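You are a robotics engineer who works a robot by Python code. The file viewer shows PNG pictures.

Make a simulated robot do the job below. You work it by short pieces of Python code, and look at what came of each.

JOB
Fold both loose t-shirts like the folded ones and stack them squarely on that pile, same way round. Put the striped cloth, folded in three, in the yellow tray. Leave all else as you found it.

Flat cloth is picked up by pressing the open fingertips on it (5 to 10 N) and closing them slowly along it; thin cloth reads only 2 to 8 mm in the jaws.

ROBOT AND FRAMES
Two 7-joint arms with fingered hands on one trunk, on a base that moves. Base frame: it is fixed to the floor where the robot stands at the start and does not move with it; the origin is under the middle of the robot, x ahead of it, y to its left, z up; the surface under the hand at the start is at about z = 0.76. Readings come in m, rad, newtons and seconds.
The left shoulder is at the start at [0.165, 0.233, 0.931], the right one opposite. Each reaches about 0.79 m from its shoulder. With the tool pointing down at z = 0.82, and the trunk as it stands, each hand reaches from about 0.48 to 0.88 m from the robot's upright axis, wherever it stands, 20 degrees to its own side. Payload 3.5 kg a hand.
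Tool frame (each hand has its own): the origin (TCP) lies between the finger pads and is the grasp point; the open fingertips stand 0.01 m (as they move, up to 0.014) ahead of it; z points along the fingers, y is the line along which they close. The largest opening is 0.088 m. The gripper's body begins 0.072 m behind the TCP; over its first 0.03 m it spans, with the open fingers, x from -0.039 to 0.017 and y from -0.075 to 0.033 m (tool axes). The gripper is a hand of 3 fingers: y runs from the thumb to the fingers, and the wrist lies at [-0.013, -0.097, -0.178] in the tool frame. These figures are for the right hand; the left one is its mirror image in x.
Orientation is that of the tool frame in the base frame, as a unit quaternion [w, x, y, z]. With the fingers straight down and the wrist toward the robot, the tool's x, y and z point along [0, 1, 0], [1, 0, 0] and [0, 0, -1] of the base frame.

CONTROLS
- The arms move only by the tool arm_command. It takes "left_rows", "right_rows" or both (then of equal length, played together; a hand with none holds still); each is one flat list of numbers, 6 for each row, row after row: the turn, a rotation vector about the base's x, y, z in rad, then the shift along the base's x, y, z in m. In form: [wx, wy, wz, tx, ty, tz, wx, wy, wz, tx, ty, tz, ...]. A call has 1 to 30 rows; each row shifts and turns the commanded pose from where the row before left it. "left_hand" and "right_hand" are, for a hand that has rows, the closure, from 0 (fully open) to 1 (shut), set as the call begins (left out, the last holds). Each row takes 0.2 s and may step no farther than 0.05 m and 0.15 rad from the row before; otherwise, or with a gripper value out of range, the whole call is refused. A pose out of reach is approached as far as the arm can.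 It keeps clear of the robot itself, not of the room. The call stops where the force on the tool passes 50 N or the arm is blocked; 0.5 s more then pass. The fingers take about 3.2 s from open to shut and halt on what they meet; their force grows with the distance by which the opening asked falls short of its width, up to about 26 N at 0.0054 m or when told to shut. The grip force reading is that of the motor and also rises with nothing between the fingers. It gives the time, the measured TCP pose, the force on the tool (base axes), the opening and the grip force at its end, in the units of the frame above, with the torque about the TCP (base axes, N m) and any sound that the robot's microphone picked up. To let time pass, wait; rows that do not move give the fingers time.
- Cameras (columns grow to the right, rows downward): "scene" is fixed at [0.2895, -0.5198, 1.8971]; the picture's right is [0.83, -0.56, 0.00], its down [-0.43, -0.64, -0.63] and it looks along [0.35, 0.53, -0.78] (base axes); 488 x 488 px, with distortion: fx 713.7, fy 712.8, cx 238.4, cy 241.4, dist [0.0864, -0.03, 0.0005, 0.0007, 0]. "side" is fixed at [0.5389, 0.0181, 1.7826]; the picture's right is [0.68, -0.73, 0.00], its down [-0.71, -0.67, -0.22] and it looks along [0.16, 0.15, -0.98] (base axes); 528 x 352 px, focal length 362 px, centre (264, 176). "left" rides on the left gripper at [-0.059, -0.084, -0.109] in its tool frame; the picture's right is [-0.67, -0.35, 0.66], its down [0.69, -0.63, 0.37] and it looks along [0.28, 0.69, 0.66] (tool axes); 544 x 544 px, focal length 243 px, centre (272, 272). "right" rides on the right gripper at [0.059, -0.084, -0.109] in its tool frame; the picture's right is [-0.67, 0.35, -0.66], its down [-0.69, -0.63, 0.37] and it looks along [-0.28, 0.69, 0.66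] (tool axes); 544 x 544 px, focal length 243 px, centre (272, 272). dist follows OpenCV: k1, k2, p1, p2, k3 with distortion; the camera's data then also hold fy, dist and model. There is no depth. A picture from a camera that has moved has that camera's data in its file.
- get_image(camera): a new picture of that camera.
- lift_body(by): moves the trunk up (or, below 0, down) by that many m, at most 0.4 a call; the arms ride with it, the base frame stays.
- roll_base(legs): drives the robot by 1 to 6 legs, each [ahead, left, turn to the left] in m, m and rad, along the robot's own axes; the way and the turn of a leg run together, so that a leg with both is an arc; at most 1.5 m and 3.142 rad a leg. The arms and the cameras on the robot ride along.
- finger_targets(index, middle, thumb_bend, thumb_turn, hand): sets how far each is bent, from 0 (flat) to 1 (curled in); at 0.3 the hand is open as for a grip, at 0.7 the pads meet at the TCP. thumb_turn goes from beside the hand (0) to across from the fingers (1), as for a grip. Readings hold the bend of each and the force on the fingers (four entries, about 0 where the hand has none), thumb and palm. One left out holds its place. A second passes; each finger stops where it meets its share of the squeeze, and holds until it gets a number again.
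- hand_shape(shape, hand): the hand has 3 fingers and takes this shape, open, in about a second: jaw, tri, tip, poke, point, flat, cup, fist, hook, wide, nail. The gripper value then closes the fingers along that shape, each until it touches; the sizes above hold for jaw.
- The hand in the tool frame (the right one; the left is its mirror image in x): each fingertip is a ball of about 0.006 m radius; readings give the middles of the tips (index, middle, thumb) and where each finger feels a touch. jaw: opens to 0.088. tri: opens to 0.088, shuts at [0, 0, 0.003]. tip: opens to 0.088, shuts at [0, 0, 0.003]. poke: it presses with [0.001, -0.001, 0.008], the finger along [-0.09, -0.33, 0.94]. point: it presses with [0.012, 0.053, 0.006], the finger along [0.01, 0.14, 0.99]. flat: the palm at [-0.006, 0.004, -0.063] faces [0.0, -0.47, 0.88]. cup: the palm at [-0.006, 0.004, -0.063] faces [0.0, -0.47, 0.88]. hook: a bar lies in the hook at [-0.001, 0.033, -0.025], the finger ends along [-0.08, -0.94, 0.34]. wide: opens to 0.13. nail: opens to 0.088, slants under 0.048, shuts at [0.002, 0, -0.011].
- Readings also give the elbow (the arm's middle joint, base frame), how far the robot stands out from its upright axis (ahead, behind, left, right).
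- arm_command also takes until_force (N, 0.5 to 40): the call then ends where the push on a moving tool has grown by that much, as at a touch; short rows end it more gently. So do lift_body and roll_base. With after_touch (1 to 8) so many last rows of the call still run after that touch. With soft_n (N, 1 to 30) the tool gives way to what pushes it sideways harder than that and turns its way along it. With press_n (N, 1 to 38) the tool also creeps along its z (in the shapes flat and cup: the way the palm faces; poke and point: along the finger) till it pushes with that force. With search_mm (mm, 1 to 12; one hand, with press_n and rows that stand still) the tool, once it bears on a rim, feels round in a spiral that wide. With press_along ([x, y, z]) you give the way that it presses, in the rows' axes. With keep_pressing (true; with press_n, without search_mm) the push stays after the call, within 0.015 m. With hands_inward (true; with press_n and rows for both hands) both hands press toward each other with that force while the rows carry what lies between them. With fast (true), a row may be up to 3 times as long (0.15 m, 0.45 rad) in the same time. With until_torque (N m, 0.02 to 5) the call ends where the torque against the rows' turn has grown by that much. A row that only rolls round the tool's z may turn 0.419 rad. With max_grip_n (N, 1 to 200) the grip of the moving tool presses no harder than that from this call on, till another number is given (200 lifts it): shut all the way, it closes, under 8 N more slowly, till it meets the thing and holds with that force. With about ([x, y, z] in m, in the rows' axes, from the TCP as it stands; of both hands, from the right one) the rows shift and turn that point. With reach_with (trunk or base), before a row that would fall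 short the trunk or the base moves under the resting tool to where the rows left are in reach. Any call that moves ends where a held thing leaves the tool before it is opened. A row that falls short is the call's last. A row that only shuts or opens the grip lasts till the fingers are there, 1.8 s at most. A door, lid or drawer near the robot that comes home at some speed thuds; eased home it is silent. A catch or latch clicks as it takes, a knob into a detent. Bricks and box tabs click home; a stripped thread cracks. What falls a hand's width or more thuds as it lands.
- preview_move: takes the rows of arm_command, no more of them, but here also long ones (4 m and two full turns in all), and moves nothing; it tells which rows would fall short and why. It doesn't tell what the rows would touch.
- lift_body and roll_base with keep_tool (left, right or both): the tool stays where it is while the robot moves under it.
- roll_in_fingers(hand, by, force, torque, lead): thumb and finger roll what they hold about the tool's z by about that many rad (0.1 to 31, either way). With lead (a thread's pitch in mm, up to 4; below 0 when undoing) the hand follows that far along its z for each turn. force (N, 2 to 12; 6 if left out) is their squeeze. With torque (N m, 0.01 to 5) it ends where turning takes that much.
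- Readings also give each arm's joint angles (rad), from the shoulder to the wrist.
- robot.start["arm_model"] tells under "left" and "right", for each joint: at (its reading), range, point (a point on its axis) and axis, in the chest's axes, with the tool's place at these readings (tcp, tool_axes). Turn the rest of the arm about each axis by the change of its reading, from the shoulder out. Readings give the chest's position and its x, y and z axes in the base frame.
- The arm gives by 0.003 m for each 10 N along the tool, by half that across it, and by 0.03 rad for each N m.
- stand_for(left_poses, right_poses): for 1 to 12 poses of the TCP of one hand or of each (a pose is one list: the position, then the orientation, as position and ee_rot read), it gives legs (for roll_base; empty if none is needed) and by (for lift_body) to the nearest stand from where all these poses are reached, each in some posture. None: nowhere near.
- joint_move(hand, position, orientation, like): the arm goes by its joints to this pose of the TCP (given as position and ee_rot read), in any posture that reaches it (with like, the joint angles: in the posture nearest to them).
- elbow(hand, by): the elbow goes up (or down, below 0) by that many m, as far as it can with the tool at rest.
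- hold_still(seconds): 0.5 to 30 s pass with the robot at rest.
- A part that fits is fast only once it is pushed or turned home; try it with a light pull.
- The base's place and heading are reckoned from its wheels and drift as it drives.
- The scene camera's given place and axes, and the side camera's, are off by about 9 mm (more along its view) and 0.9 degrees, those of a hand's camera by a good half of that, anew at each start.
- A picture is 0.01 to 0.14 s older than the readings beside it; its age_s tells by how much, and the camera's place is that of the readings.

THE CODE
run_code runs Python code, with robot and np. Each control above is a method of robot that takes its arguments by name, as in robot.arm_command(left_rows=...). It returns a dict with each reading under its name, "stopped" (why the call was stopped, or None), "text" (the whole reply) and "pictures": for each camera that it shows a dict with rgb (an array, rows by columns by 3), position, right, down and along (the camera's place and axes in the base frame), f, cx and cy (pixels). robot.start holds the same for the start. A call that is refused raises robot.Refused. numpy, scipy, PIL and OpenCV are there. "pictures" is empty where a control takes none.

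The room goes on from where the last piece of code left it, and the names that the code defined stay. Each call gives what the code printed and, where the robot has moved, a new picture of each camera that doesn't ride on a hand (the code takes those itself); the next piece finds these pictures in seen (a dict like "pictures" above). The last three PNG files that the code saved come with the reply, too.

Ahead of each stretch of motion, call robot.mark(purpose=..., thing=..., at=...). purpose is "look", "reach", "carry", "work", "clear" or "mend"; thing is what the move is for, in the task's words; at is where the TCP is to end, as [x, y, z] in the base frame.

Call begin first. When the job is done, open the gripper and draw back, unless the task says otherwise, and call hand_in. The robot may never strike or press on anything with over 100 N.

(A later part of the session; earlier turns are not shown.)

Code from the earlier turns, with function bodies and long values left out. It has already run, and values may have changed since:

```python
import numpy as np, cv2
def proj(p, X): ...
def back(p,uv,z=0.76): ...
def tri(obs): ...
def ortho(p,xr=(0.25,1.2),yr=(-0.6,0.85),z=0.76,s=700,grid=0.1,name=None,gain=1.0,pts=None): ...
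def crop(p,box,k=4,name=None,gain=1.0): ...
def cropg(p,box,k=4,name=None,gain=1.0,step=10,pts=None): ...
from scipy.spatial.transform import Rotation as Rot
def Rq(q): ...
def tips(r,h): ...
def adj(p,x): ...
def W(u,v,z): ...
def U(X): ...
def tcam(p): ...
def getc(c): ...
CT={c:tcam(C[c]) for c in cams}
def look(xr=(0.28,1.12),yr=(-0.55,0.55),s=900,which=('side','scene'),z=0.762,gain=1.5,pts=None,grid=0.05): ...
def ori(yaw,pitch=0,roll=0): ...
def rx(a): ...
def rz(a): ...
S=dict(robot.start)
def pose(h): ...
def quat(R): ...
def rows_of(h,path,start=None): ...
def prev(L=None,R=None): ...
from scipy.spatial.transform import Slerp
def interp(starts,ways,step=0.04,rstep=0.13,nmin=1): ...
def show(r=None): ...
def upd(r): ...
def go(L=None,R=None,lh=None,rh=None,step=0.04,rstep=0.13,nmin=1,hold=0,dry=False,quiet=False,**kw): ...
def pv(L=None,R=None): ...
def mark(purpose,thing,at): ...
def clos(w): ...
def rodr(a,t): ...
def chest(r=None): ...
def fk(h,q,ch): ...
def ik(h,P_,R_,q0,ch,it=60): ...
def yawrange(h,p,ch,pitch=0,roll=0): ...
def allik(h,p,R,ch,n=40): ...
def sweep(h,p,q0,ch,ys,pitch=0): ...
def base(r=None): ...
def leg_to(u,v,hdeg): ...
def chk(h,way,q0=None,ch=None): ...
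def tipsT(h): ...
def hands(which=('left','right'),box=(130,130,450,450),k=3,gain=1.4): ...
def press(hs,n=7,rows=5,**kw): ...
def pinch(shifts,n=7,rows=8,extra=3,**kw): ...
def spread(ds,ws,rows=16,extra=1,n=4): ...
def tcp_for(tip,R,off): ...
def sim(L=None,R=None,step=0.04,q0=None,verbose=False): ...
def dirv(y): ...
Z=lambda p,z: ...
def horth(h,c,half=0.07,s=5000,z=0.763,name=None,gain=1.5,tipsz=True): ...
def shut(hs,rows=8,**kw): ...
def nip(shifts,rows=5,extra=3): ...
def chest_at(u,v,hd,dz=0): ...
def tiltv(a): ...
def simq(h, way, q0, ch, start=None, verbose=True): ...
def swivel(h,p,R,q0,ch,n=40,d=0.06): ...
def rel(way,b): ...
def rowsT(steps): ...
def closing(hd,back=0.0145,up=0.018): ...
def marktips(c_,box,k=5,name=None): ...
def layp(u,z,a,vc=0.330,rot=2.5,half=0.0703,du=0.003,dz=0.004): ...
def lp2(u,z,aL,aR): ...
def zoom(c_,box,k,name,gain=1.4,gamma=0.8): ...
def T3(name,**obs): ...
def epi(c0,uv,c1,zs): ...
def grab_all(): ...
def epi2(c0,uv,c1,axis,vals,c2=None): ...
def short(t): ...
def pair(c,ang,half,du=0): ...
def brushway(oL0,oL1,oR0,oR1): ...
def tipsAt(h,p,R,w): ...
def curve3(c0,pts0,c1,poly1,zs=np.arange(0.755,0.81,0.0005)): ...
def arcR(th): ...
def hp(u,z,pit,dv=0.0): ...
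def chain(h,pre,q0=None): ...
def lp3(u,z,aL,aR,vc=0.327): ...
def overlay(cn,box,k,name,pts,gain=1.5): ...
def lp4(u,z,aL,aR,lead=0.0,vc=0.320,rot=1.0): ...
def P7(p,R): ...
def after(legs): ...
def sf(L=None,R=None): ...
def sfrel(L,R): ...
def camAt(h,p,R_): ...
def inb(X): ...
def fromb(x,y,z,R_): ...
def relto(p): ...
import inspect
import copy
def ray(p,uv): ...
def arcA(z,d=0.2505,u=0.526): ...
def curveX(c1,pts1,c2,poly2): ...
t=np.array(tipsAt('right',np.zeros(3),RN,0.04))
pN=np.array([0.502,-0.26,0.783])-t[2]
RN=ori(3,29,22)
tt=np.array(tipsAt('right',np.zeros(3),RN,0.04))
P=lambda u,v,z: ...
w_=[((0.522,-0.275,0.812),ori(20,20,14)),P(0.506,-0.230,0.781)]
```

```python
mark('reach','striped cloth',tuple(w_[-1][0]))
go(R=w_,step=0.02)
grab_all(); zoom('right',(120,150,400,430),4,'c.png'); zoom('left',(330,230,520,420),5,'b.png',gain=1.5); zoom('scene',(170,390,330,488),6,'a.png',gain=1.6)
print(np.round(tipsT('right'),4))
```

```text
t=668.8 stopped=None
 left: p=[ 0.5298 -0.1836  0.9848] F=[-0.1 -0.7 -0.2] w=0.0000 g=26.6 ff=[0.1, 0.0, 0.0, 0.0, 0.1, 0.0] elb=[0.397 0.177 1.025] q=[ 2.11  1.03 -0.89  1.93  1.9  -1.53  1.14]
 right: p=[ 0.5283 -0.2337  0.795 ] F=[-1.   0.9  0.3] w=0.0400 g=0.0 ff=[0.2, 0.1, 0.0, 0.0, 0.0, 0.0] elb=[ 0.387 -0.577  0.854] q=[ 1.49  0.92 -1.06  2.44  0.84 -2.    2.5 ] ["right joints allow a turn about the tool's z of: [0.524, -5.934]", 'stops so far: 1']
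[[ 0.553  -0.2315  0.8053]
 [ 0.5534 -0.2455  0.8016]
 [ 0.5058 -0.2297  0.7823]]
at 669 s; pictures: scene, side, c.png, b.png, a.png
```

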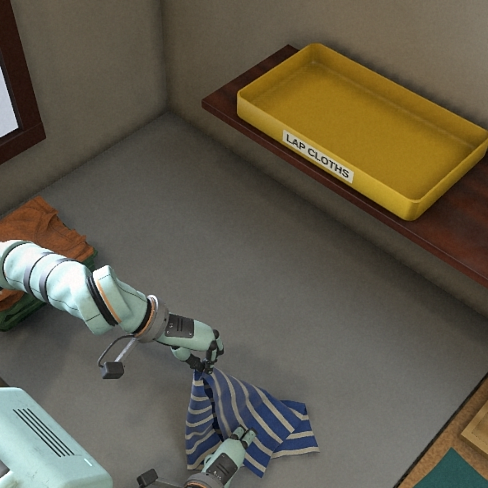

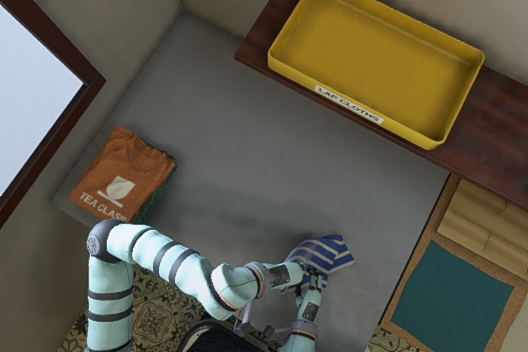

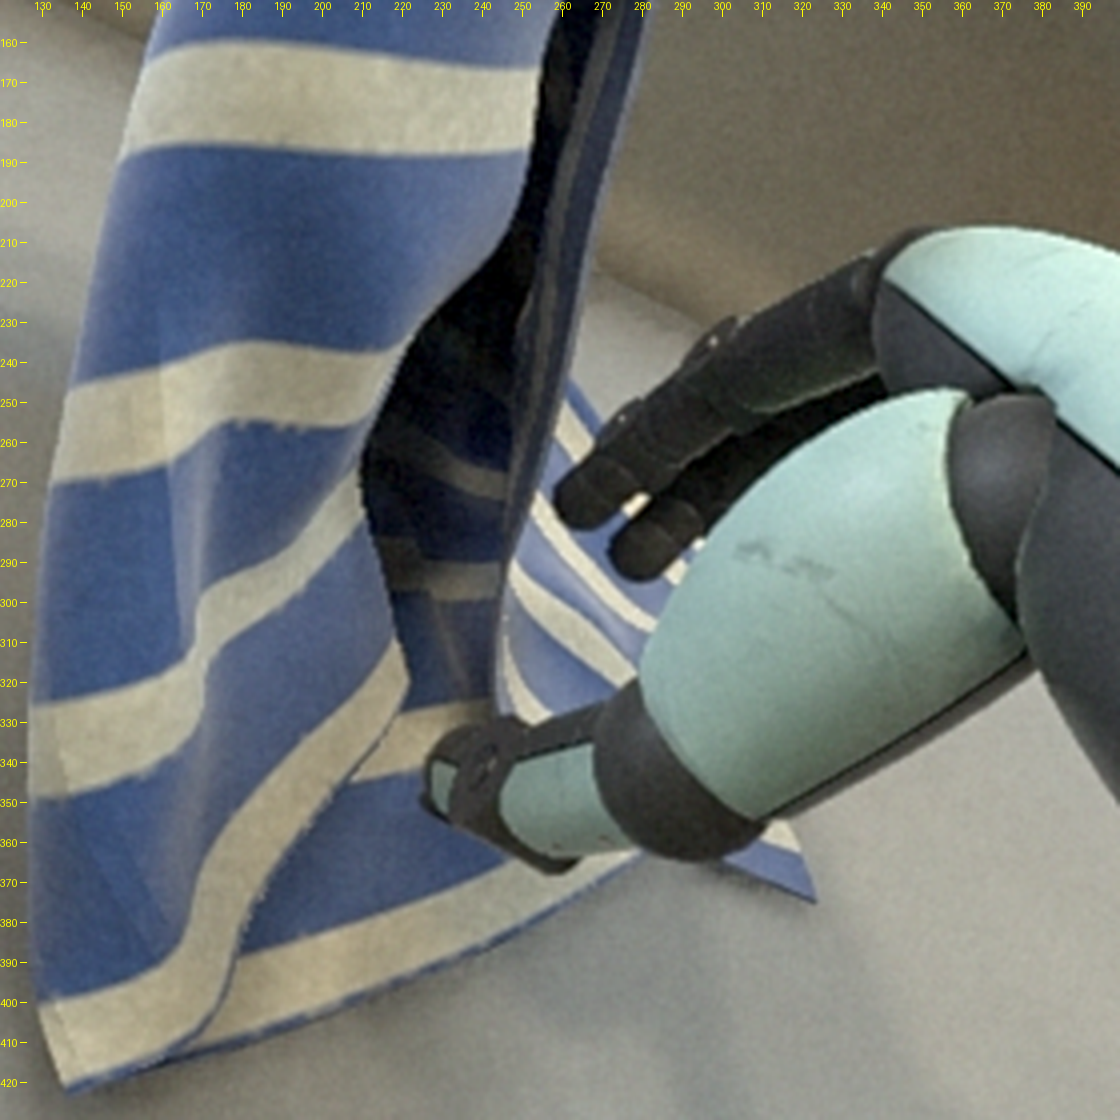

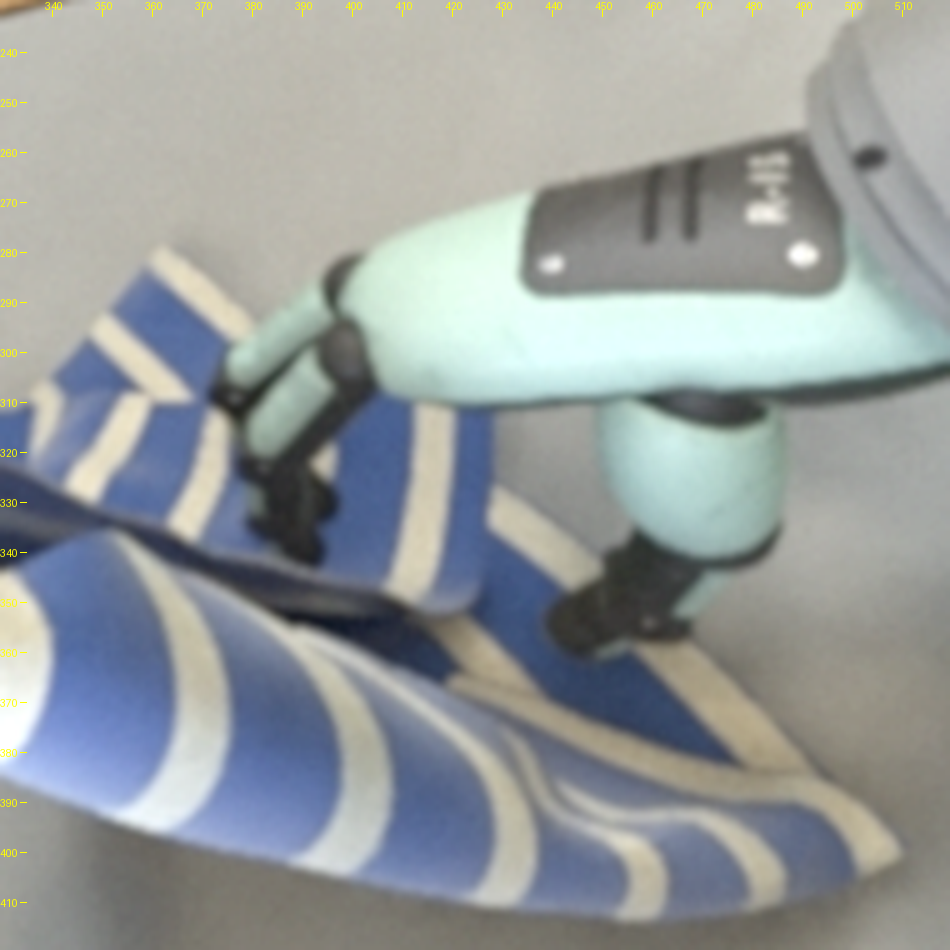

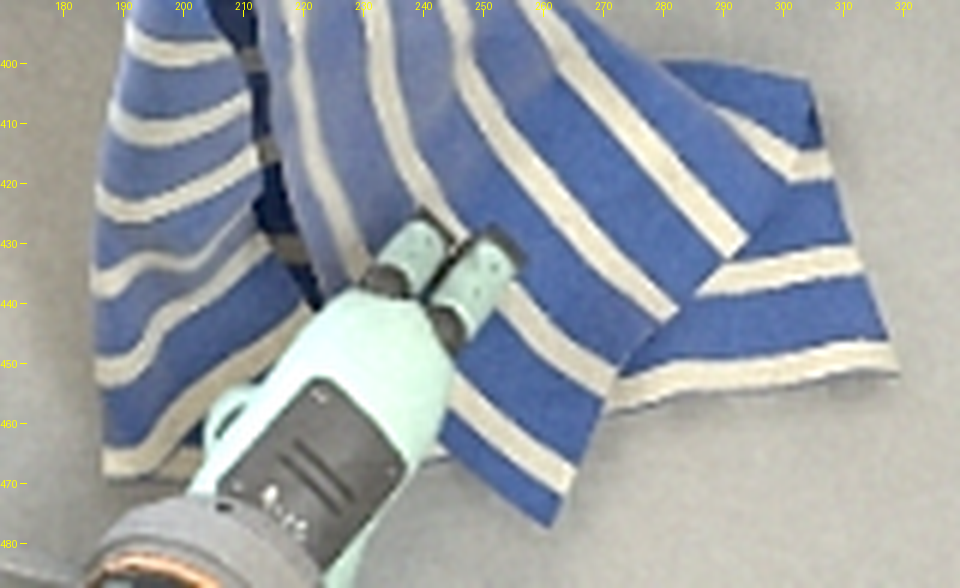

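```python
e_old=[(221,307),(209,270),(204,240),(205,220),(213,192),(227,160),(243,120),(262,80),(283,40),(302,5)]
e_new=[(244,328),(243,315),(244.5,300),(249,282),(256,265),(262,243),(268,205),(276,170)]
E=curveX('right',e_new,'rold',e_old)
T3('D',right=(221.5,321),rold=(202,212)); T3('D2',right=(218,309),rold=(203.5,201.5)); T3('AD9',right=(211,278),rold=(208,175)); T3('AD8',right=(213,253),rold=(219,141))
T3('B',right=(323,375),rold=(221,307))
for X in [(0.53,-0.22,0.776),(0.53,-0.218,0.78),(0.545,-0.218,0.777)]: print(X,np.round(np.ravel(proj(CT['right'],np.array(X))),1))
print(np.round(np.ravel(proj(CT['right'],np.array(tipsT('right'))[2])),1))
```

```text
(244, 328) [ 0.5308 -0.2327  0.7779] 0.0002 [204.9 221.4]
(243, 315) [ 0.5304 -0.2285  0.7861] 0.0 [207.8 210.3]
(244.5, 300) [ 0.5294 -0.2252  0.7962] 0.0 [211.3 197.8]
(249, 282) [ 0.5283 -0.2227  0.8083] 0.0004 [216.9 183.2]
(256, 265) [ 0.5273 -0.2221  0.8191] 0.0003 [222.2 171. ]
(262, 243) [ 0.5266 -0.2197  0.8318] 0.0002 [229.8 153.1]
(268, 205) [ 0.5264 -0.2143  0.85  ] 0.0 [241.9 122.8]
(276, 170) [ 0.5266 -0.2108  0.8654] 0.0003 [254.8  95.2]
D [ 0.5336 -0.219   0.7735] [0.0006 0.0006]
D2 [ 0.5329 -0.214   0.7807] [0.0007 0.0007]
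AD9 [ 0.5311 -0.2032  0.7984] [0.0009 0.0009]
AD8 [ 0.5281 -0.1976  0.8189] [0.0041 0.0041]
B [ 0.5369 -0.2978  0.7634] [0.0007 0.0007]
(0.53, -0.22, 0.776) [223.2 322.7]
(0.53, -0.218, 0.78) [222.6 316.3]
(0.545, -0.218, 0.777) [226.1 307.7]
[234.9 347.3]
at 669 s; pictures: none, as the robot has not moved
```

```python
RN=ori(-13,29,25); tt=np.array(tipsAt('right',np.zeros(3),RN,0.04)); print(np.round(tt,3))
P=lambda u,v,z: (np.array([u,v,z])-tt[2],RN)
w_=[P(0.513,-0.2225,0.779),P(0.531,-0.2225,0.779),P(0.549,-0.2235,0.778)]
sim(None,w_+[P(0.551,-0.275,0.778)])
if 'every row' in prev(None,w_):
    mark('reach','striped cloth',tuple(w_[-1][0]))
    go(R=w_,step=0.009)
    grab_all(); zoom('right',(160,200,380,420),5,'c.png'); zoom('left',(330,230,520,420),5,'b.png',gain=1.5)
    print(np.round(tipsT('right'),4))
```

```text
[[ 0.024 -0.005  0.011]
 [ 0.021 -0.018  0.005]
 [-0.02   0.011 -0.014]]
 right: maxerr 0.000 elbow zmin 0.799 v[-0.59,-0.52] end [ 0.38 -0.59  0.85] wrist zmin 0.88 zmax 0.89 umax 0.39 vmax -0.25 qend [ 1.45  0.95 -1.02  2.32  0.87 -2.13  2.67] q4[2.23,2.40]
7 rows: every row is in reach
t=670.1 stopped=stopped in row 5 (right hand): the arm was blocked (forearm on something outside); the commanded pose is now the measured one
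 left: p=[ 0.5289 -0.1835  0.9848] F=[-0.2 -0.1  0. ] w=0.0000 g=25.7 ff=[0.1, 0.0, 0.0, 0.0, 0.1, 0.0] elb=[0.397 0.177 1.024] q=[ 2.11  1.03 -0.89  1.93  1.9  -1.53  1.14]
 right: p=[ 0.5324 -0.2357  0.7967] F=[-0.7 -0.3  0.8] w=0.0400 g=0.0 ff=[0.0, 0.0, 0.1, 0.1, 0.0, 0.0] elb=[ 0.382 -0.523  0.783] q=[ 1.34  0.66 -0.9   2.37  0.94 -2.49  2.69] ["right joints allow a turn about the tool's z of: [0.698, -3.665]", 'the right forearm leant on something, up to 37 N', 'stops so far: 2', 'stopped in row 5 (right hand): the arm was blocked (forearm on something outside); the commanded pose is now the measured one']
[[ 0.5567 -0.24    0.807 ]
 [ 0.5539 -0.2535  0.8026]
 [ 0.5116 -0.2257  0.7843]]
at 670 s; pictures: scene, side, c.png, b.png
```

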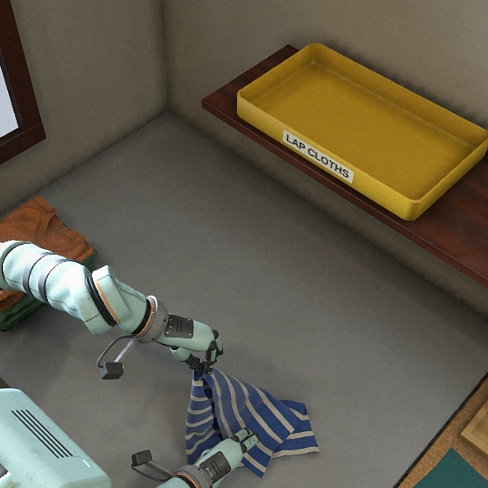

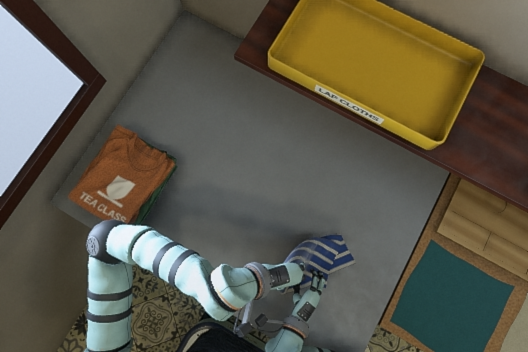

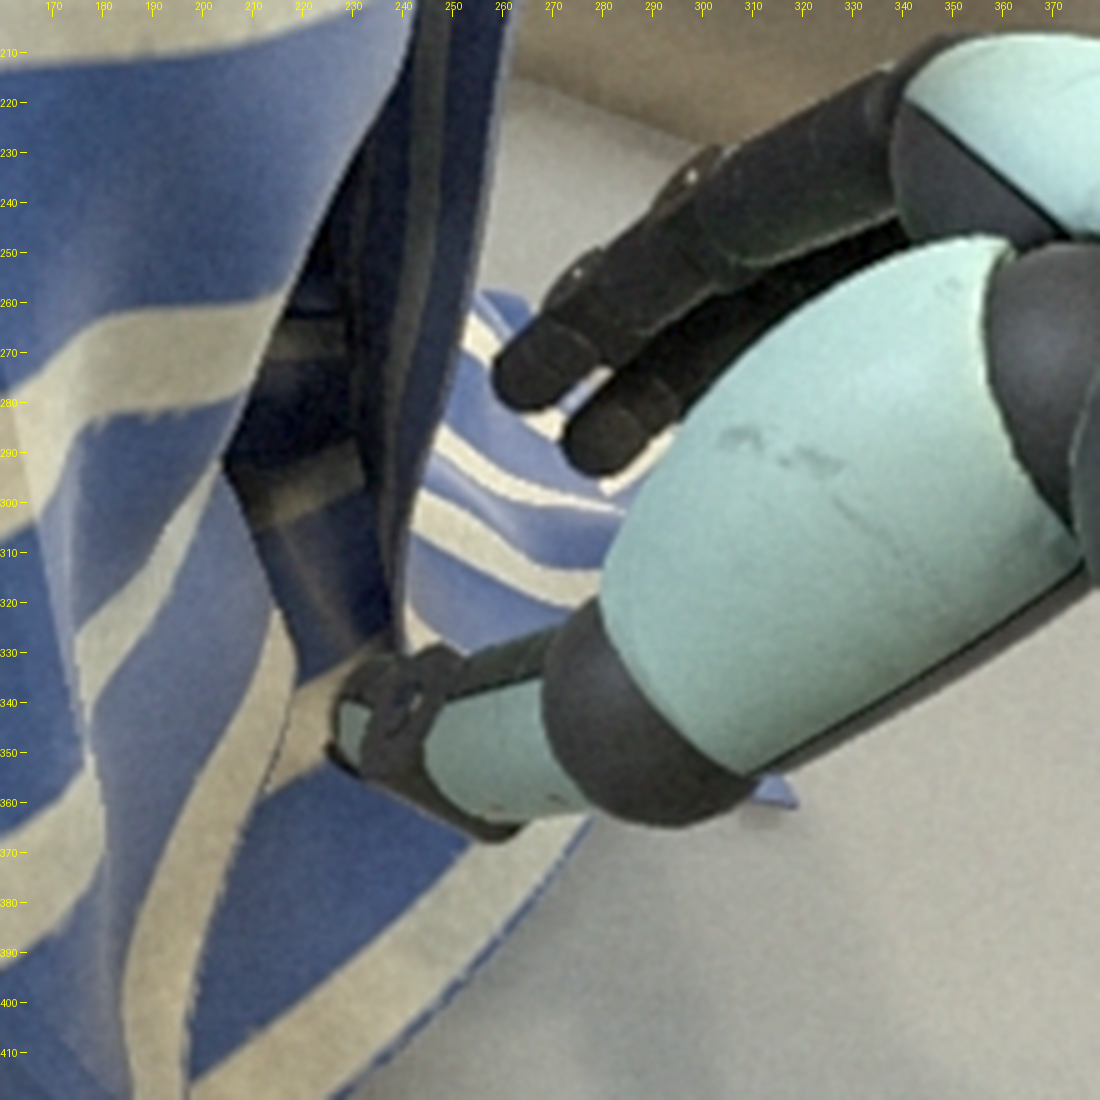

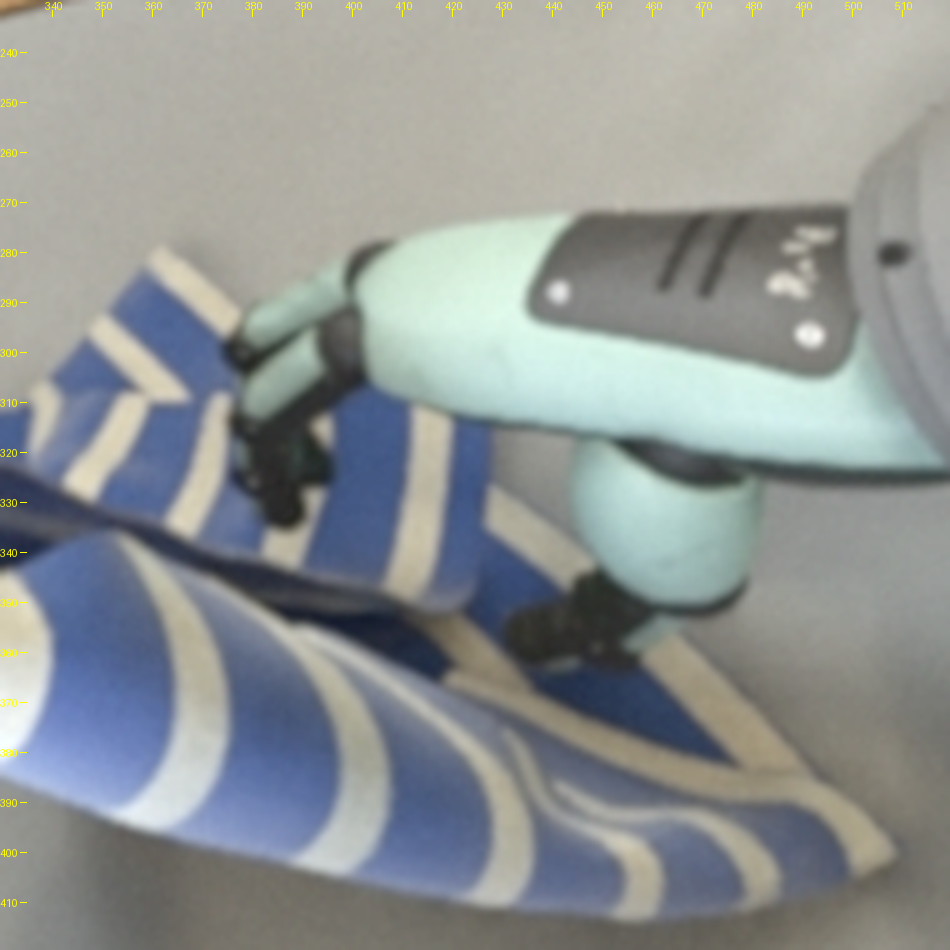

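```python
am=robot.start['arm_model']['right']
print([ (j['range']) for j in am['joints']] if 'joints' in am else am.keys())
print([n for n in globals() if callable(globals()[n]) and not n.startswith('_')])
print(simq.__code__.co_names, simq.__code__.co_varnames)
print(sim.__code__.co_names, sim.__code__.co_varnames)
```

```text
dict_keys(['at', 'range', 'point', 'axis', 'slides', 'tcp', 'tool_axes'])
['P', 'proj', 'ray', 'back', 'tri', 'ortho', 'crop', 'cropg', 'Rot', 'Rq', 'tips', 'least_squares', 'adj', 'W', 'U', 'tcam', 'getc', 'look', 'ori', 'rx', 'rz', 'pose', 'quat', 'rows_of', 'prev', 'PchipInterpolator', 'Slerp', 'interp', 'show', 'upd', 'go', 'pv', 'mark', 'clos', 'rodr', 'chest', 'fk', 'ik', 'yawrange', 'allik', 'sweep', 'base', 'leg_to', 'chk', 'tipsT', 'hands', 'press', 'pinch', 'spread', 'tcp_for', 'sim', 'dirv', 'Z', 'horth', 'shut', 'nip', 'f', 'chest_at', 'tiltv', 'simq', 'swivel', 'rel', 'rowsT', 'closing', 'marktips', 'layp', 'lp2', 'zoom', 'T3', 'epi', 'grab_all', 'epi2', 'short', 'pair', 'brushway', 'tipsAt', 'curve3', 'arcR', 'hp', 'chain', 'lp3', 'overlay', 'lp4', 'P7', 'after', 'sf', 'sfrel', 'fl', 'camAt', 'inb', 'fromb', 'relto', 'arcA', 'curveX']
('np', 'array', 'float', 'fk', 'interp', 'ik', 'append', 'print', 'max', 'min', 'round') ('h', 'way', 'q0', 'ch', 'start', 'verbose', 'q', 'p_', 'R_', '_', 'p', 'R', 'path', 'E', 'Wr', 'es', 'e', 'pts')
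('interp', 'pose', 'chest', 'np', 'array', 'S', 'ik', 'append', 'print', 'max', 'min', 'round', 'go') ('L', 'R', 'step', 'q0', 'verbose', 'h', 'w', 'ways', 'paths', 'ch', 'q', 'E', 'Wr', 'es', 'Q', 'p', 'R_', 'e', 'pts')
at 670 s; pictures: none, as the robot has not moved
```

```python
print(am['range'])
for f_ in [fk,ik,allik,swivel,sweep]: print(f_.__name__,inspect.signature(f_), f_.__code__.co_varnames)
q=np.array(S['right_joint angles']); o=fk('right',q,chest()) if len(inspect.signature(fk).parameters)>=3 else fk('right',q)
print([np.round(x,3) for x in o])
```

```text
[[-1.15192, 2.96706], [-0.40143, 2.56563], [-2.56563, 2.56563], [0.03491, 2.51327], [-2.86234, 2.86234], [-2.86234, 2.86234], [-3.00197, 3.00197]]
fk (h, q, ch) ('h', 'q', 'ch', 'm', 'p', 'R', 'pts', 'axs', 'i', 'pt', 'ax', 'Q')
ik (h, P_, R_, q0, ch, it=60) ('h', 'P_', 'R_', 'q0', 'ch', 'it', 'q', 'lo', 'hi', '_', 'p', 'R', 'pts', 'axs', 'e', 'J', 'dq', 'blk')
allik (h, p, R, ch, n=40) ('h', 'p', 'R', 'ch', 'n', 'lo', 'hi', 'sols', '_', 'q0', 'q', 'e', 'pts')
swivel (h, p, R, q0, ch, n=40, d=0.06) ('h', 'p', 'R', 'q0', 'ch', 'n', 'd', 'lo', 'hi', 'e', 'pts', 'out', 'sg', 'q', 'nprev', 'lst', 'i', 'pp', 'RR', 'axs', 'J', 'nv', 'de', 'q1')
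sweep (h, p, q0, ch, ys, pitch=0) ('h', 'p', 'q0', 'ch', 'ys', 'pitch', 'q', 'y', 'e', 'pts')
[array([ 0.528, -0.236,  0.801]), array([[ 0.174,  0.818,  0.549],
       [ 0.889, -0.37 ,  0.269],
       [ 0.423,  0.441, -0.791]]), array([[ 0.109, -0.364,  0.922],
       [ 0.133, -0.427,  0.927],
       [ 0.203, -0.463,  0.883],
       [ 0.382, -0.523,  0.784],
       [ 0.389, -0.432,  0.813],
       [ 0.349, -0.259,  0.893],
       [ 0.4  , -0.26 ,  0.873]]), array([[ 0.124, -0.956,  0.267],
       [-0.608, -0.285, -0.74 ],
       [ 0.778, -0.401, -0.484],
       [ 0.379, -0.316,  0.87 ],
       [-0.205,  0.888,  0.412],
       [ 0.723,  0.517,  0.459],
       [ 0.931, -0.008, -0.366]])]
at 670 s; pictures: none, as the robot has not moved
```

```python
ch=chest(); q=np.array(S['right_joint angles'])
def fam(h,p,R,q0,ch,n=60,d=0.04):
    lo,hi=np.array(robot.start['arm_model'][h]['range']).T
    r=ik(h,p,R,q0,ch); q1=np.array(r[0]); out=[]
    for sg in (1,-1):
        qq=q1.copy(); prevn=None; lst=[]
        for i in range(n):
            pp,RR_,pts,axs=fk(h,qq,ch)
            J=np.vstack([np.cross(axs,pp-pts).T,axs.T]); nv=np.linalg.svd(J)[2][-1]
            if prevn is None: nv=nv*sg
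            elif nv@prevn<0: nv=-nv
            prevn=nv; qn=qq+d*nv
            if np.any(qn<lo+0.02) or np.any(qn>hi-0.02): break
            qq=np.array(ik(h,p,R,qn,ch,it=10)[0]); lst.append((qq.copy(),fk(h,qq,ch)[2][3]))
        out.append(lst)
    return out[1][::-1]+[(q1,fk(h,q1,ch)[2][3])]+out[0]
p,R=pose('right')
F=fam('right',p,R,q,ch)
for qq,e in F[::8]: print(np.round(qq,2),np.round(e,3))
for o_ in [(-13,29,25),(-13,25,15),(-5,28,20),(-20,20,15)]:
    RN=ori(*o_); tt=np.array(tipsAt('right',np.zeros(3),RN,0.04))
    for X in [(0.515,-0.2225,0.779),(0.549,-0.2235,0.778),(0.551,-0.275,0.778)]:
        F=fam('right',np.array(X)-tt[2],RN,q,ch); z=[e[2] for _,e in F]; i=int(np.argmax(z))
        print(o_,X,'z %.3f..%.3f'%(min(z),max(z)),np.round(F[i][0],2))
```

```text
[ 0.73 -0.29 -0.34  2.32 -0.12 -1.75  1.14] [ 0.199 -0.31   0.653]
[ 0.79 -0.14 -0.39  2.32  0.   -1.89  1.34] [ 0.226 -0.348  0.648]
[ 0.85  0.   -0.45  2.33  0.13 -2.02  1.54] [ 0.253 -0.383  0.651]
[ 0.92  0.14 -0.51  2.33  0.27 -2.13  1.75] [ 0.28  -0.417  0.661]
[ 0.99  0.27 -0.58  2.33  0.42 -2.24  1.96] [ 0.305 -0.447  0.678]
[ 1.07  0.39 -0.65  2.34  0.56 -2.33  2.17] [ 0.329 -0.474  0.701]
[ 1.17  0.51 -0.74  2.34  0.71 -2.4   2.38] [ 0.352 -0.498  0.73 ]
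[ 1.28  0.62 -0.85  2.35  0.86 -2.44  2.58] [ 0.373 -0.518  0.766]
[ 1.42  0.72 -0.99  2.35  0.98 -2.46  2.78] [ 0.391 -0.532  0.809]
[ 1.58  0.81 -1.16  2.36  1.08 -2.42  2.95] [ 0.406 -0.54   0.858]
(-13, 29, 25) (0.515, -0.2225, 0.779) z 0.648..0.841 [ 1.54  0.76 -1.12  2.33  1.08 -2.5   2.97]
(-13, 29, 25) (0.549, -0.2235, 0.778) z 0.656..0.910 [ 1.77  0.86 -1.35  2.23  1.03 -2.2   2.98]
(-13, 29, 25) (0.551, -0.275, 0.778) z 0.648..0.957 [ 1.9   1.07 -1.53  2.33  0.95 -1.98  2.98]
(-13, 25, 15) (0.515, -0.2225, 0.779) z 0.662..0.892 [ 1.73  0.78 -1.22  2.27  1.34 -2.5   2.97]
(-13, 25, 15) (0.549, -0.2235, 0.778) z 0.670..1.013 [ 2.18  0.85 -1.71  2.17  1.24 -1.97  2.98]
(-13, 25, 15) (0.551, -0.275, 0.778) z 0.662..1.054 [ 2.34  0.98 -1.95  2.27  1.11 -1.75  2.98]
(-5, 28, 20) (0.515, -0.2225, 0.779) z 0.651..0.974 [ 2.01  0.92 -1.59  2.35  1.06 -2.03  2.98]
(-5, 28, 20) (0.549, -0.2235, 0.778) z 0.659..1.022 [ 2.21  0.91 -1.82  2.24  0.97 -1.77  2.97]
(-5, 28, 20) (0.551, -0.275, 0.778) z 0.652..1.052 [ 2.34  1.06 -2.02  2.32  0.84 -1.6   2.98]
(-20, 20, 15) (0.515, -0.2225, 0.779) z 0.672..0.707 [ 1.15  0.22 -0.58  2.19  0.93 -2.84  2.38]
(-20, 20, 15) (0.549, -0.2235, 0.778) z 0.681..0.962 [ 1.98  0.82 -1.45  2.12  1.4  -2.19  2.97]
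(-20, 20, 15) (0.551, -0.275, 0.778) z 0.672..1.046 [ 2.3   0.98 -1.86  2.22  1.28 -1.81  2.98]
at 670 s; pictures: none, as the robot has not moved
```

```python
mark('mend','striped cloth',tuple(pose('right')[0]))
upd(robot.elbow(hand='right',by=0.065)); show()
RN=ori(-7,26,17); tt=np.array(tipsAt('right',np.zeros(3),RN,0.04)); print(np.round(tt,3))
P=lambda u,v,z: (np.array([u,v,z])-tt[2],RN)
def elbmin(h,way):
    q=np.array(S[h+'_joint angles']); ch=chest(); zs=[]
    p0,R0=pose(h)
    for p1,R1 in way:
        p1=np.array(p1,float); sl=Slerp([0,1],Rot.from_matrix([R0,R1]))
        for s in np.linspace(0,1,7)[1:]:
            q=np.array(ik(h,p0+s*(p1-p0),sl(s).as_matrix(),q,ch)[0]); zs.append(fk(h,q,ch)[2][3][2])
        p0,R0=p1,R1
    return min(zs)
w_=[P(0.516,-0.2225,0.780),P(0.531,-0.2225,0.779),P(0.549,-0.2235,0.778)]
print(elbmin('right',w_)); sim(None,w_+[P(0.551,-0.275,0.778)])
```

```text
t=671.1 stopped=None
 left: p=[ 0.5301 -0.1835  0.9846] F=[-0.   0.7  0.3] w=0.0000 g=25.6 ff=[0.0, 0.0, 0.0, 0.0, 0.1, 0.1] elb=[0.397 0.177 1.025] q=[ 2.11  1.03 -0.89  1.93  1.9  -1.54  1.14]
 right: p=[ 0.5335 -0.2349  0.796 ] F=[-0.7  0.5  1. ] w=0.0400 g=0.0 ff=[0.0, 0.1, 0.0, 0.0, 0.0, 0.1] elb=[ 0.407 -0.538  0.85 ] q=[ 1.56  0.79 -1.12  2.38  1.1  -2.47  2.96] ['the right forearm leant on something, up to 9 N', 'stops so far: 2']
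[[ 0.025 -0.001  0.01 ]
 [ 0.024 -0.014  0.006]
 [-0.022  0.007 -0.014]]
0.8550733058677207
 right: maxerr 0.000 elbow zmin 0.862 v[-0.59,-0.54] end [ 0.39 -0.59  0.89] wrist zmin 0.90 zmax 0.90 umax 0.40 vmax -0.26 qend [ 1.6   1.04 -1.14  2.3   0.96 -1.95  2.51] q4[2.22,2.34]
6 rows: every row is in reach
at 671 s; pictures: scene, side
```

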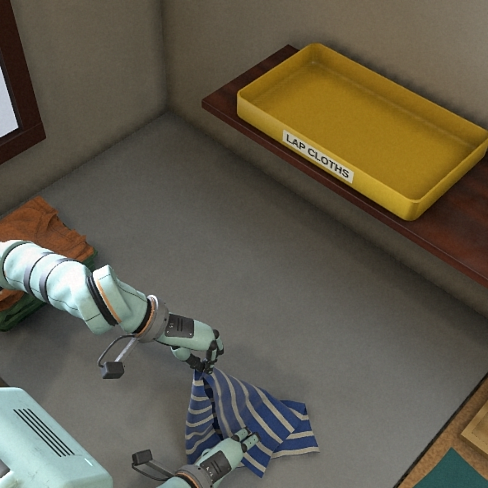

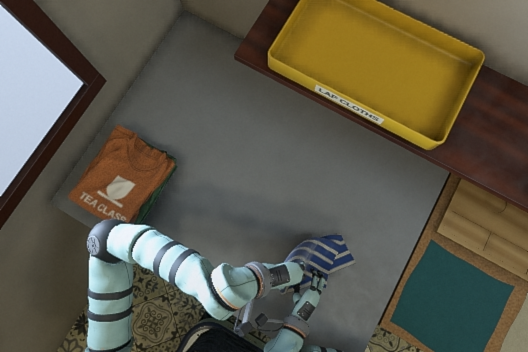

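```python
mark('reach','striped cloth',tuple(w_[-1][0]))
go(R=w_[:1],step=0.009,rstep=0.06)
if U(S['right_elbow'])[2]>0.85 and elbmin('right',w_[1:])>0.85:
    go(R=w_[1:],step=0.009)
grab_all(); zoom('right',(160,200,380,420),5,'c.png'); zoom('left',(330,230,520,420),5,'b.png',gain=1.5)
print(np.round(tipsT('right'),4))
```

```text
t=672.2 stopped=None
 left: p=[ 0.5298 -0.1832  0.9849] F=[0.4 0.6 0.1] w=0.0000 g=25.5 ff=[0.1, 0.0, 0.0, 0.0, 0.1, 0.0] elb=[0.396 0.177 1.026] q=[ 2.1   1.03 -0.89  1.93  1.9  -1.53  1.14]
 right: p=[ 0.538  -0.23    0.7946] F=[-1.6 -0.2  1.1] w=0.0400 g=0.1 ff=[0.0, 0.0, 0.0, 0.0, 0.1, 0.0] elb=[ 0.408 -0.536  0.86 ] q=[ 1.58  0.79 -1.09  2.33  1.13 -2.36  2.72] ["right joints allow a turn about the tool's z of: [0.175, -1.571]", 'stops so far: 2']
t=673.5 stopped=None
 left: p=[ 0.5298 -0.1833  0.985 ] F=[0.4 0.6 0.1] w=0.0000 g=25.6 ff=[0.0, 0.0, 0.0, 0.0, 0.1, 0.0] elb=[0.396 0.177 1.026] q=[ 2.1   1.03 -0.89  1.93  1.9  -1.53  1.14]
 right: p=[ 0.5705 -0.2299  0.7915] F=[-0.6  0.   1.2] w=0.0400 g=0.0 ff=[0.0, 0.0, 0.0, 0.0, 0.0, 0.1] elb=[ 0.408 -0.54   0.866] q=[ 1.6   0.82 -1.1   2.23  1.01 -2.17  2.57] ["right joints allow a turn about the tool's z of: [0.349, -1.571]", 'stops so far: 2']
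[[ 0.5958 -0.2307  0.8005]
 [ 0.5939 -0.2449  0.7981]
 [ 0.5482 -0.2235  0.7794]]
at 674 s; pictures: scene, side, c.png, b.png
```

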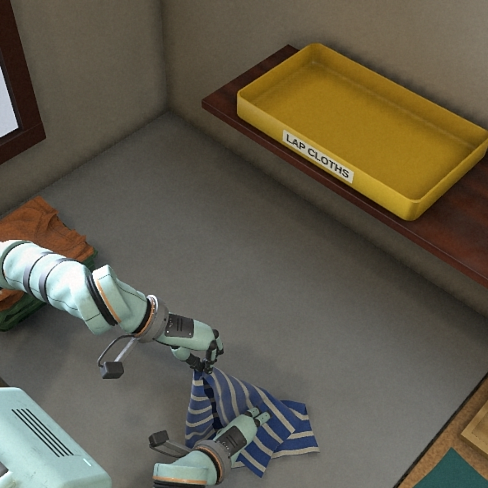

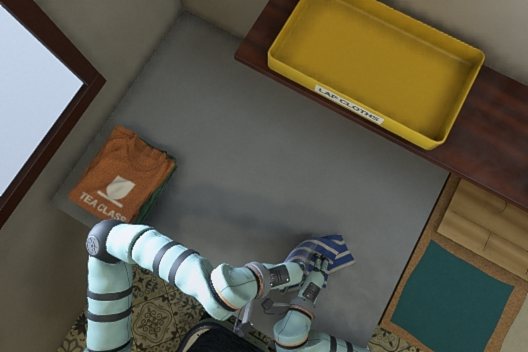

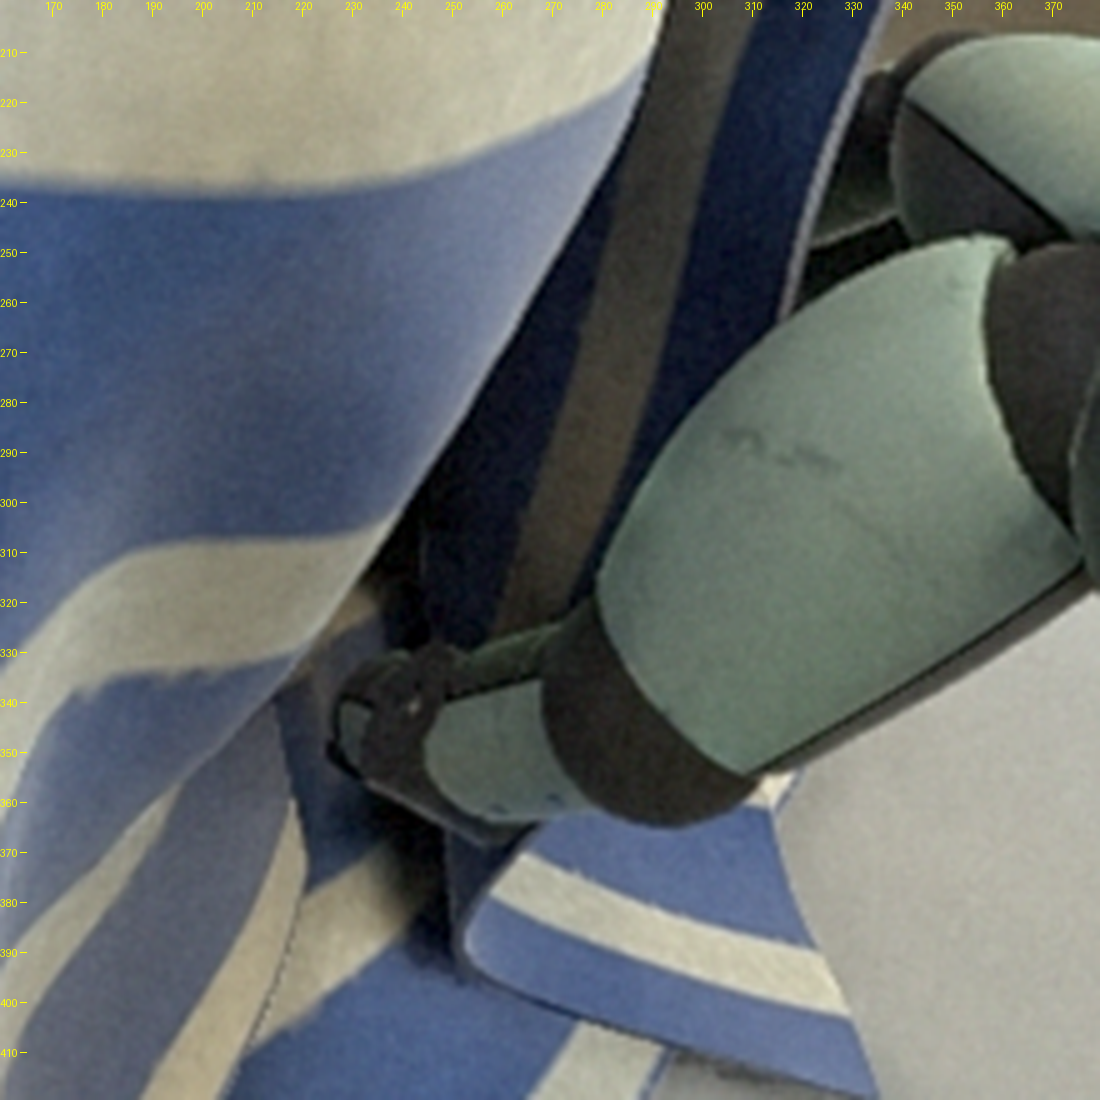

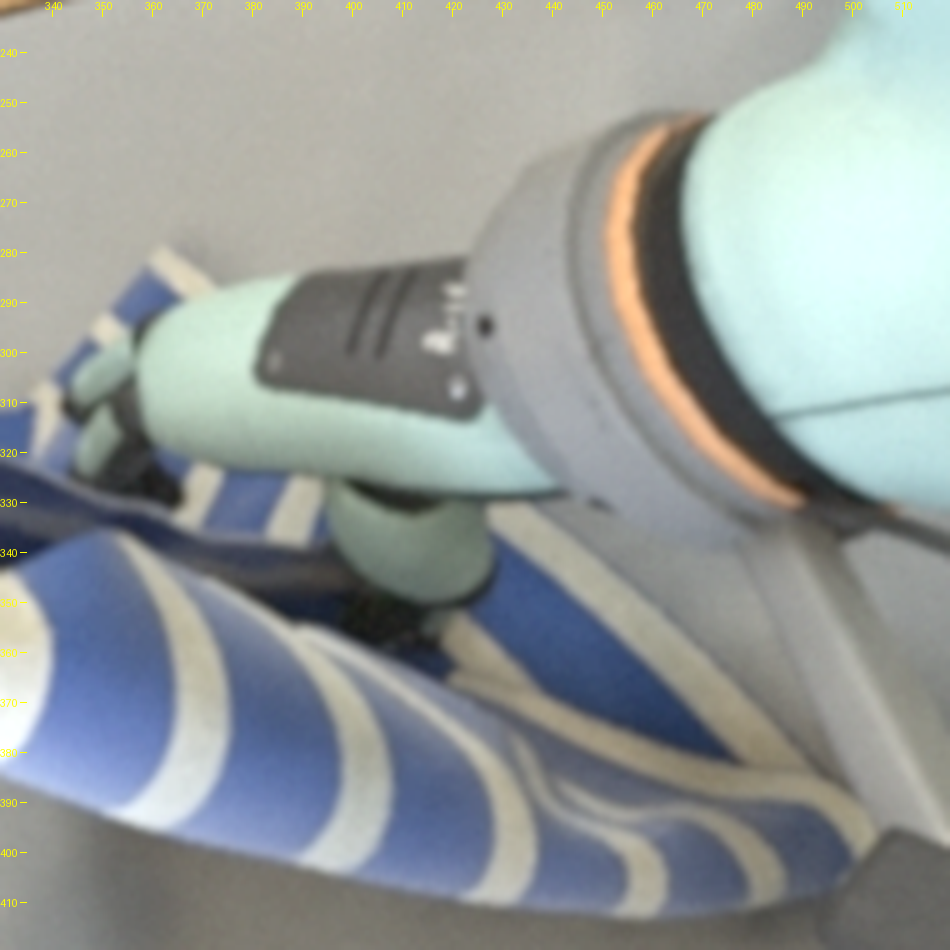

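```python
wr=[P(0.549,-0.252,0.779)]; wl=[((0.53,-0.18,1.015),ori(-45,12))]
print(elbmin('right',wr),elbmin('left',wl)); 
if elbmin('right',wr)>0.85:
    mark('reach','striped cloth',tuple(wr[-1][0]))
    go(L=wl,R=wr,step=0.006)
grab_all(); zoom('right',(160,220,400,460),4,'c.png'); zoom('left',(300,230,520,450),4,'b.png',gain=1.5); zoom('scene',(170,350,330,488),6,'a.png',gain=1.6)
print(np.round(tipsT('right'),4))
```

```text
0.8666705162060088 1.0245639958122543
t=675.8 stopped=None
 left: p=[ 0.5294 -0.1801  1.0158] F=[ 1.4 -0.5  0. ] w=0.0000 g=26.4 ff=[0.0, 0.1, 0.0, 0.1, 0.0, 0.0] elb=[0.393 0.173 1.042] q=[ 2.17  1.03 -0.88  1.86  1.98 -1.58  1.12]
 right: p=[ 0.5707 -0.2593  0.7928] F=[-0.5  0.8  0.7] w=0.0400 g=0.1 ff=[0.0, 0.0, 0.1, 0.1, 0.0, 0.0] elb=[ 0.395 -0.573  0.877] q=[ 1.58  0.94 -1.08  2.29  0.99 -2.06  2.52] ["left joints allow a turn about the tool's z of: [1.396, -1.745]", "right joints allow a turn about the tool's z of: [0.349, -1.571]", 'stops so far: 2']
[[ 0.596  -0.2599  0.8016]
 [ 0.5943 -0.2741  0.7991]
 [ 0.5482 -0.253   0.7809]]
at 676 s; pictures: scene, side, c.png, b.png, a.png
```

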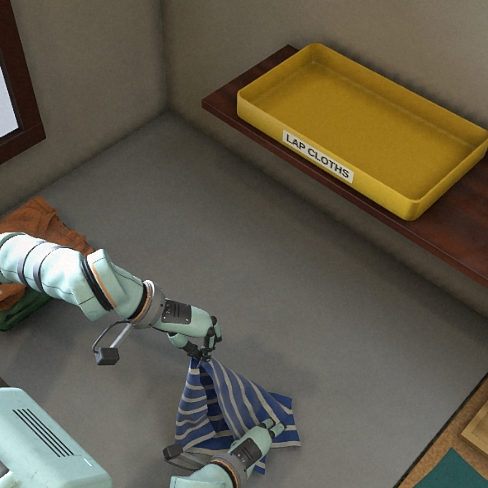

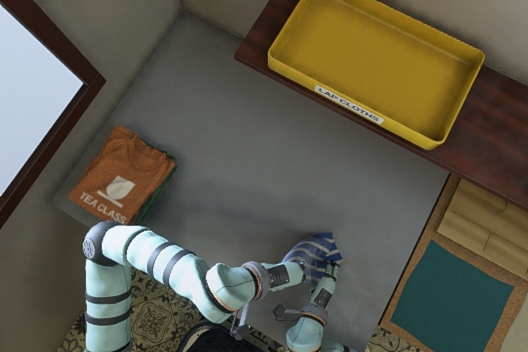

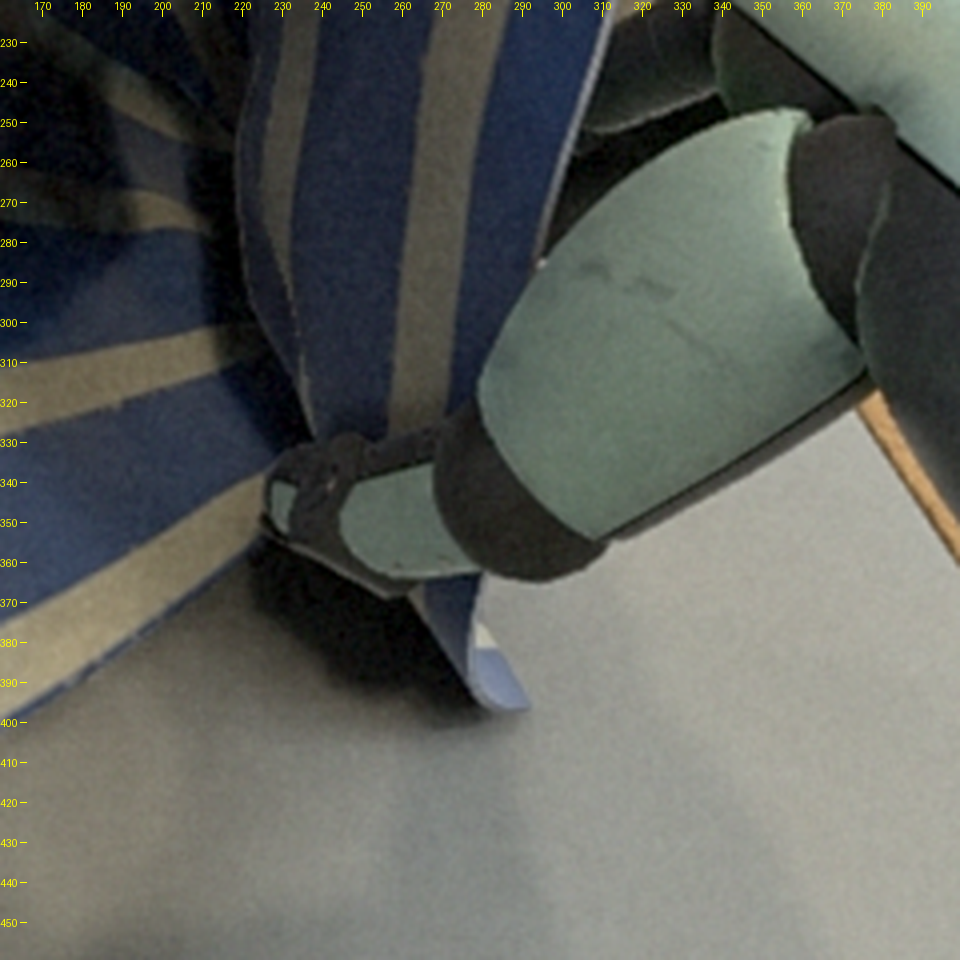

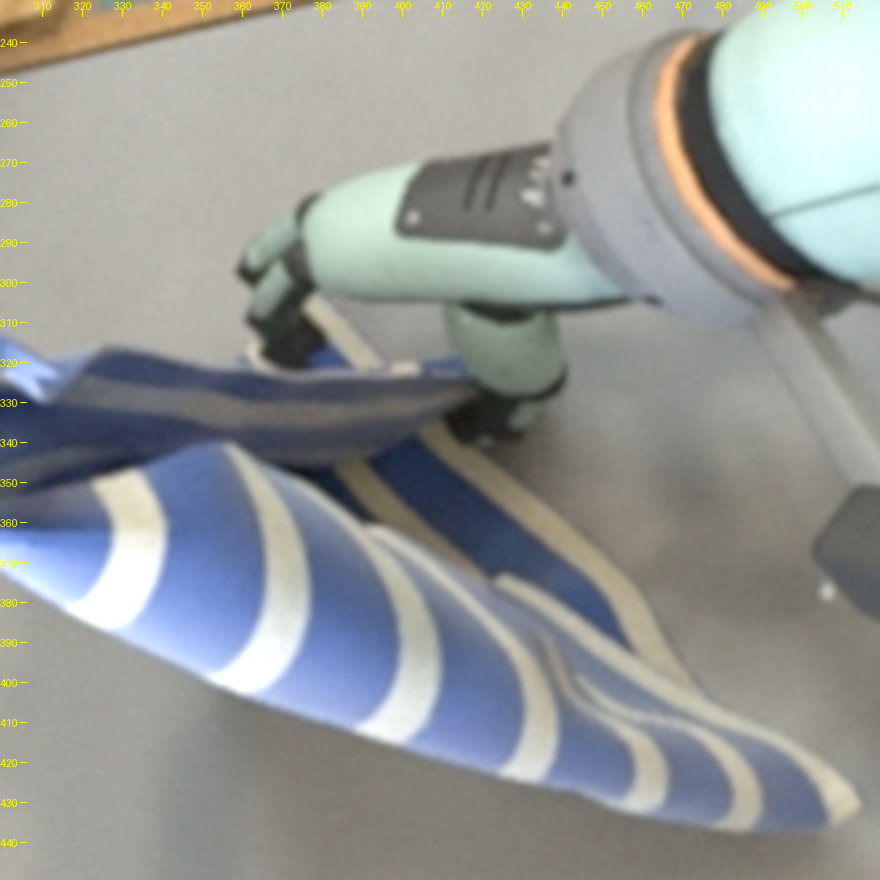

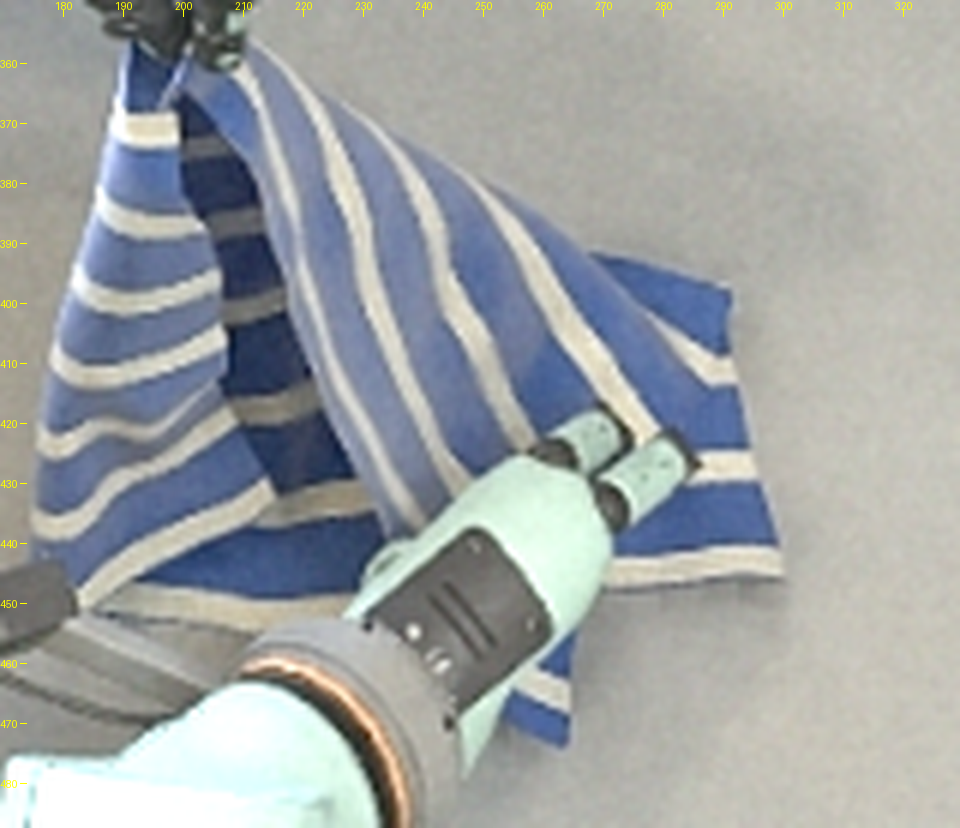

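```python
T3('B',right=(292,397),scene=(264,473.5))
wr=[P(0.549,-0.262,0.780)]; wl=[((0.53,-0.18,1.022),ori(-45,12))]
go(L=wl,R=wr,step=0.005,quiet=True)
grab_all(); zoom('right',(160,220,400,460),4,'a.png')
p,R=pose('right')
nip({'right':-0.017*R[:,1]},rows=7)
grab_all(); zoom('right',(160,220,400,460),4,'c.png'); zoom('scene',(170,350,330,488),6,'b.png',gain=1.6)
print(S['right_fingertips'])
```

```text
B [ 0.5439 -0.2969  0.7656] [0.0001 0.0001]
t=679.9 stopped=None
 left: p=[ 0.5298 -0.181   1.0218] F=[ 1.3 -0.5 -0.9] w=0.0000 g=26.0 ff=[0.0, 0.0, 0.0, 0.0, 0.1, 0.0] elb=[0.393 0.172 1.043] q=[ 2.18  1.03 -0.88  1.85  1.99 -1.58  1.11]
 right: p=[ 0.5563 -0.2654  0.7871] F=[-0.2  0.7  1. ] w=0.0000 g=26.5 ff=[0.0, 0.0, 0.1, 0.0, 0.0, 0.0] elb=[ 0.391 -0.577  0.869] q=[ 1.54  0.94 -1.08  2.34  1.   -2.13  2.57] ["right joints allow a turn about the tool's z of: [0.349, -1.571]", 'stops so far: 2']
[[0.0063, 0.001, 0.0032], [-0.009, -0.0012, 0.0029], [0.0009, -0.0046, 0.0034]]
at 680 s; pictures: scene, side, a.png, c.png, b.png
```

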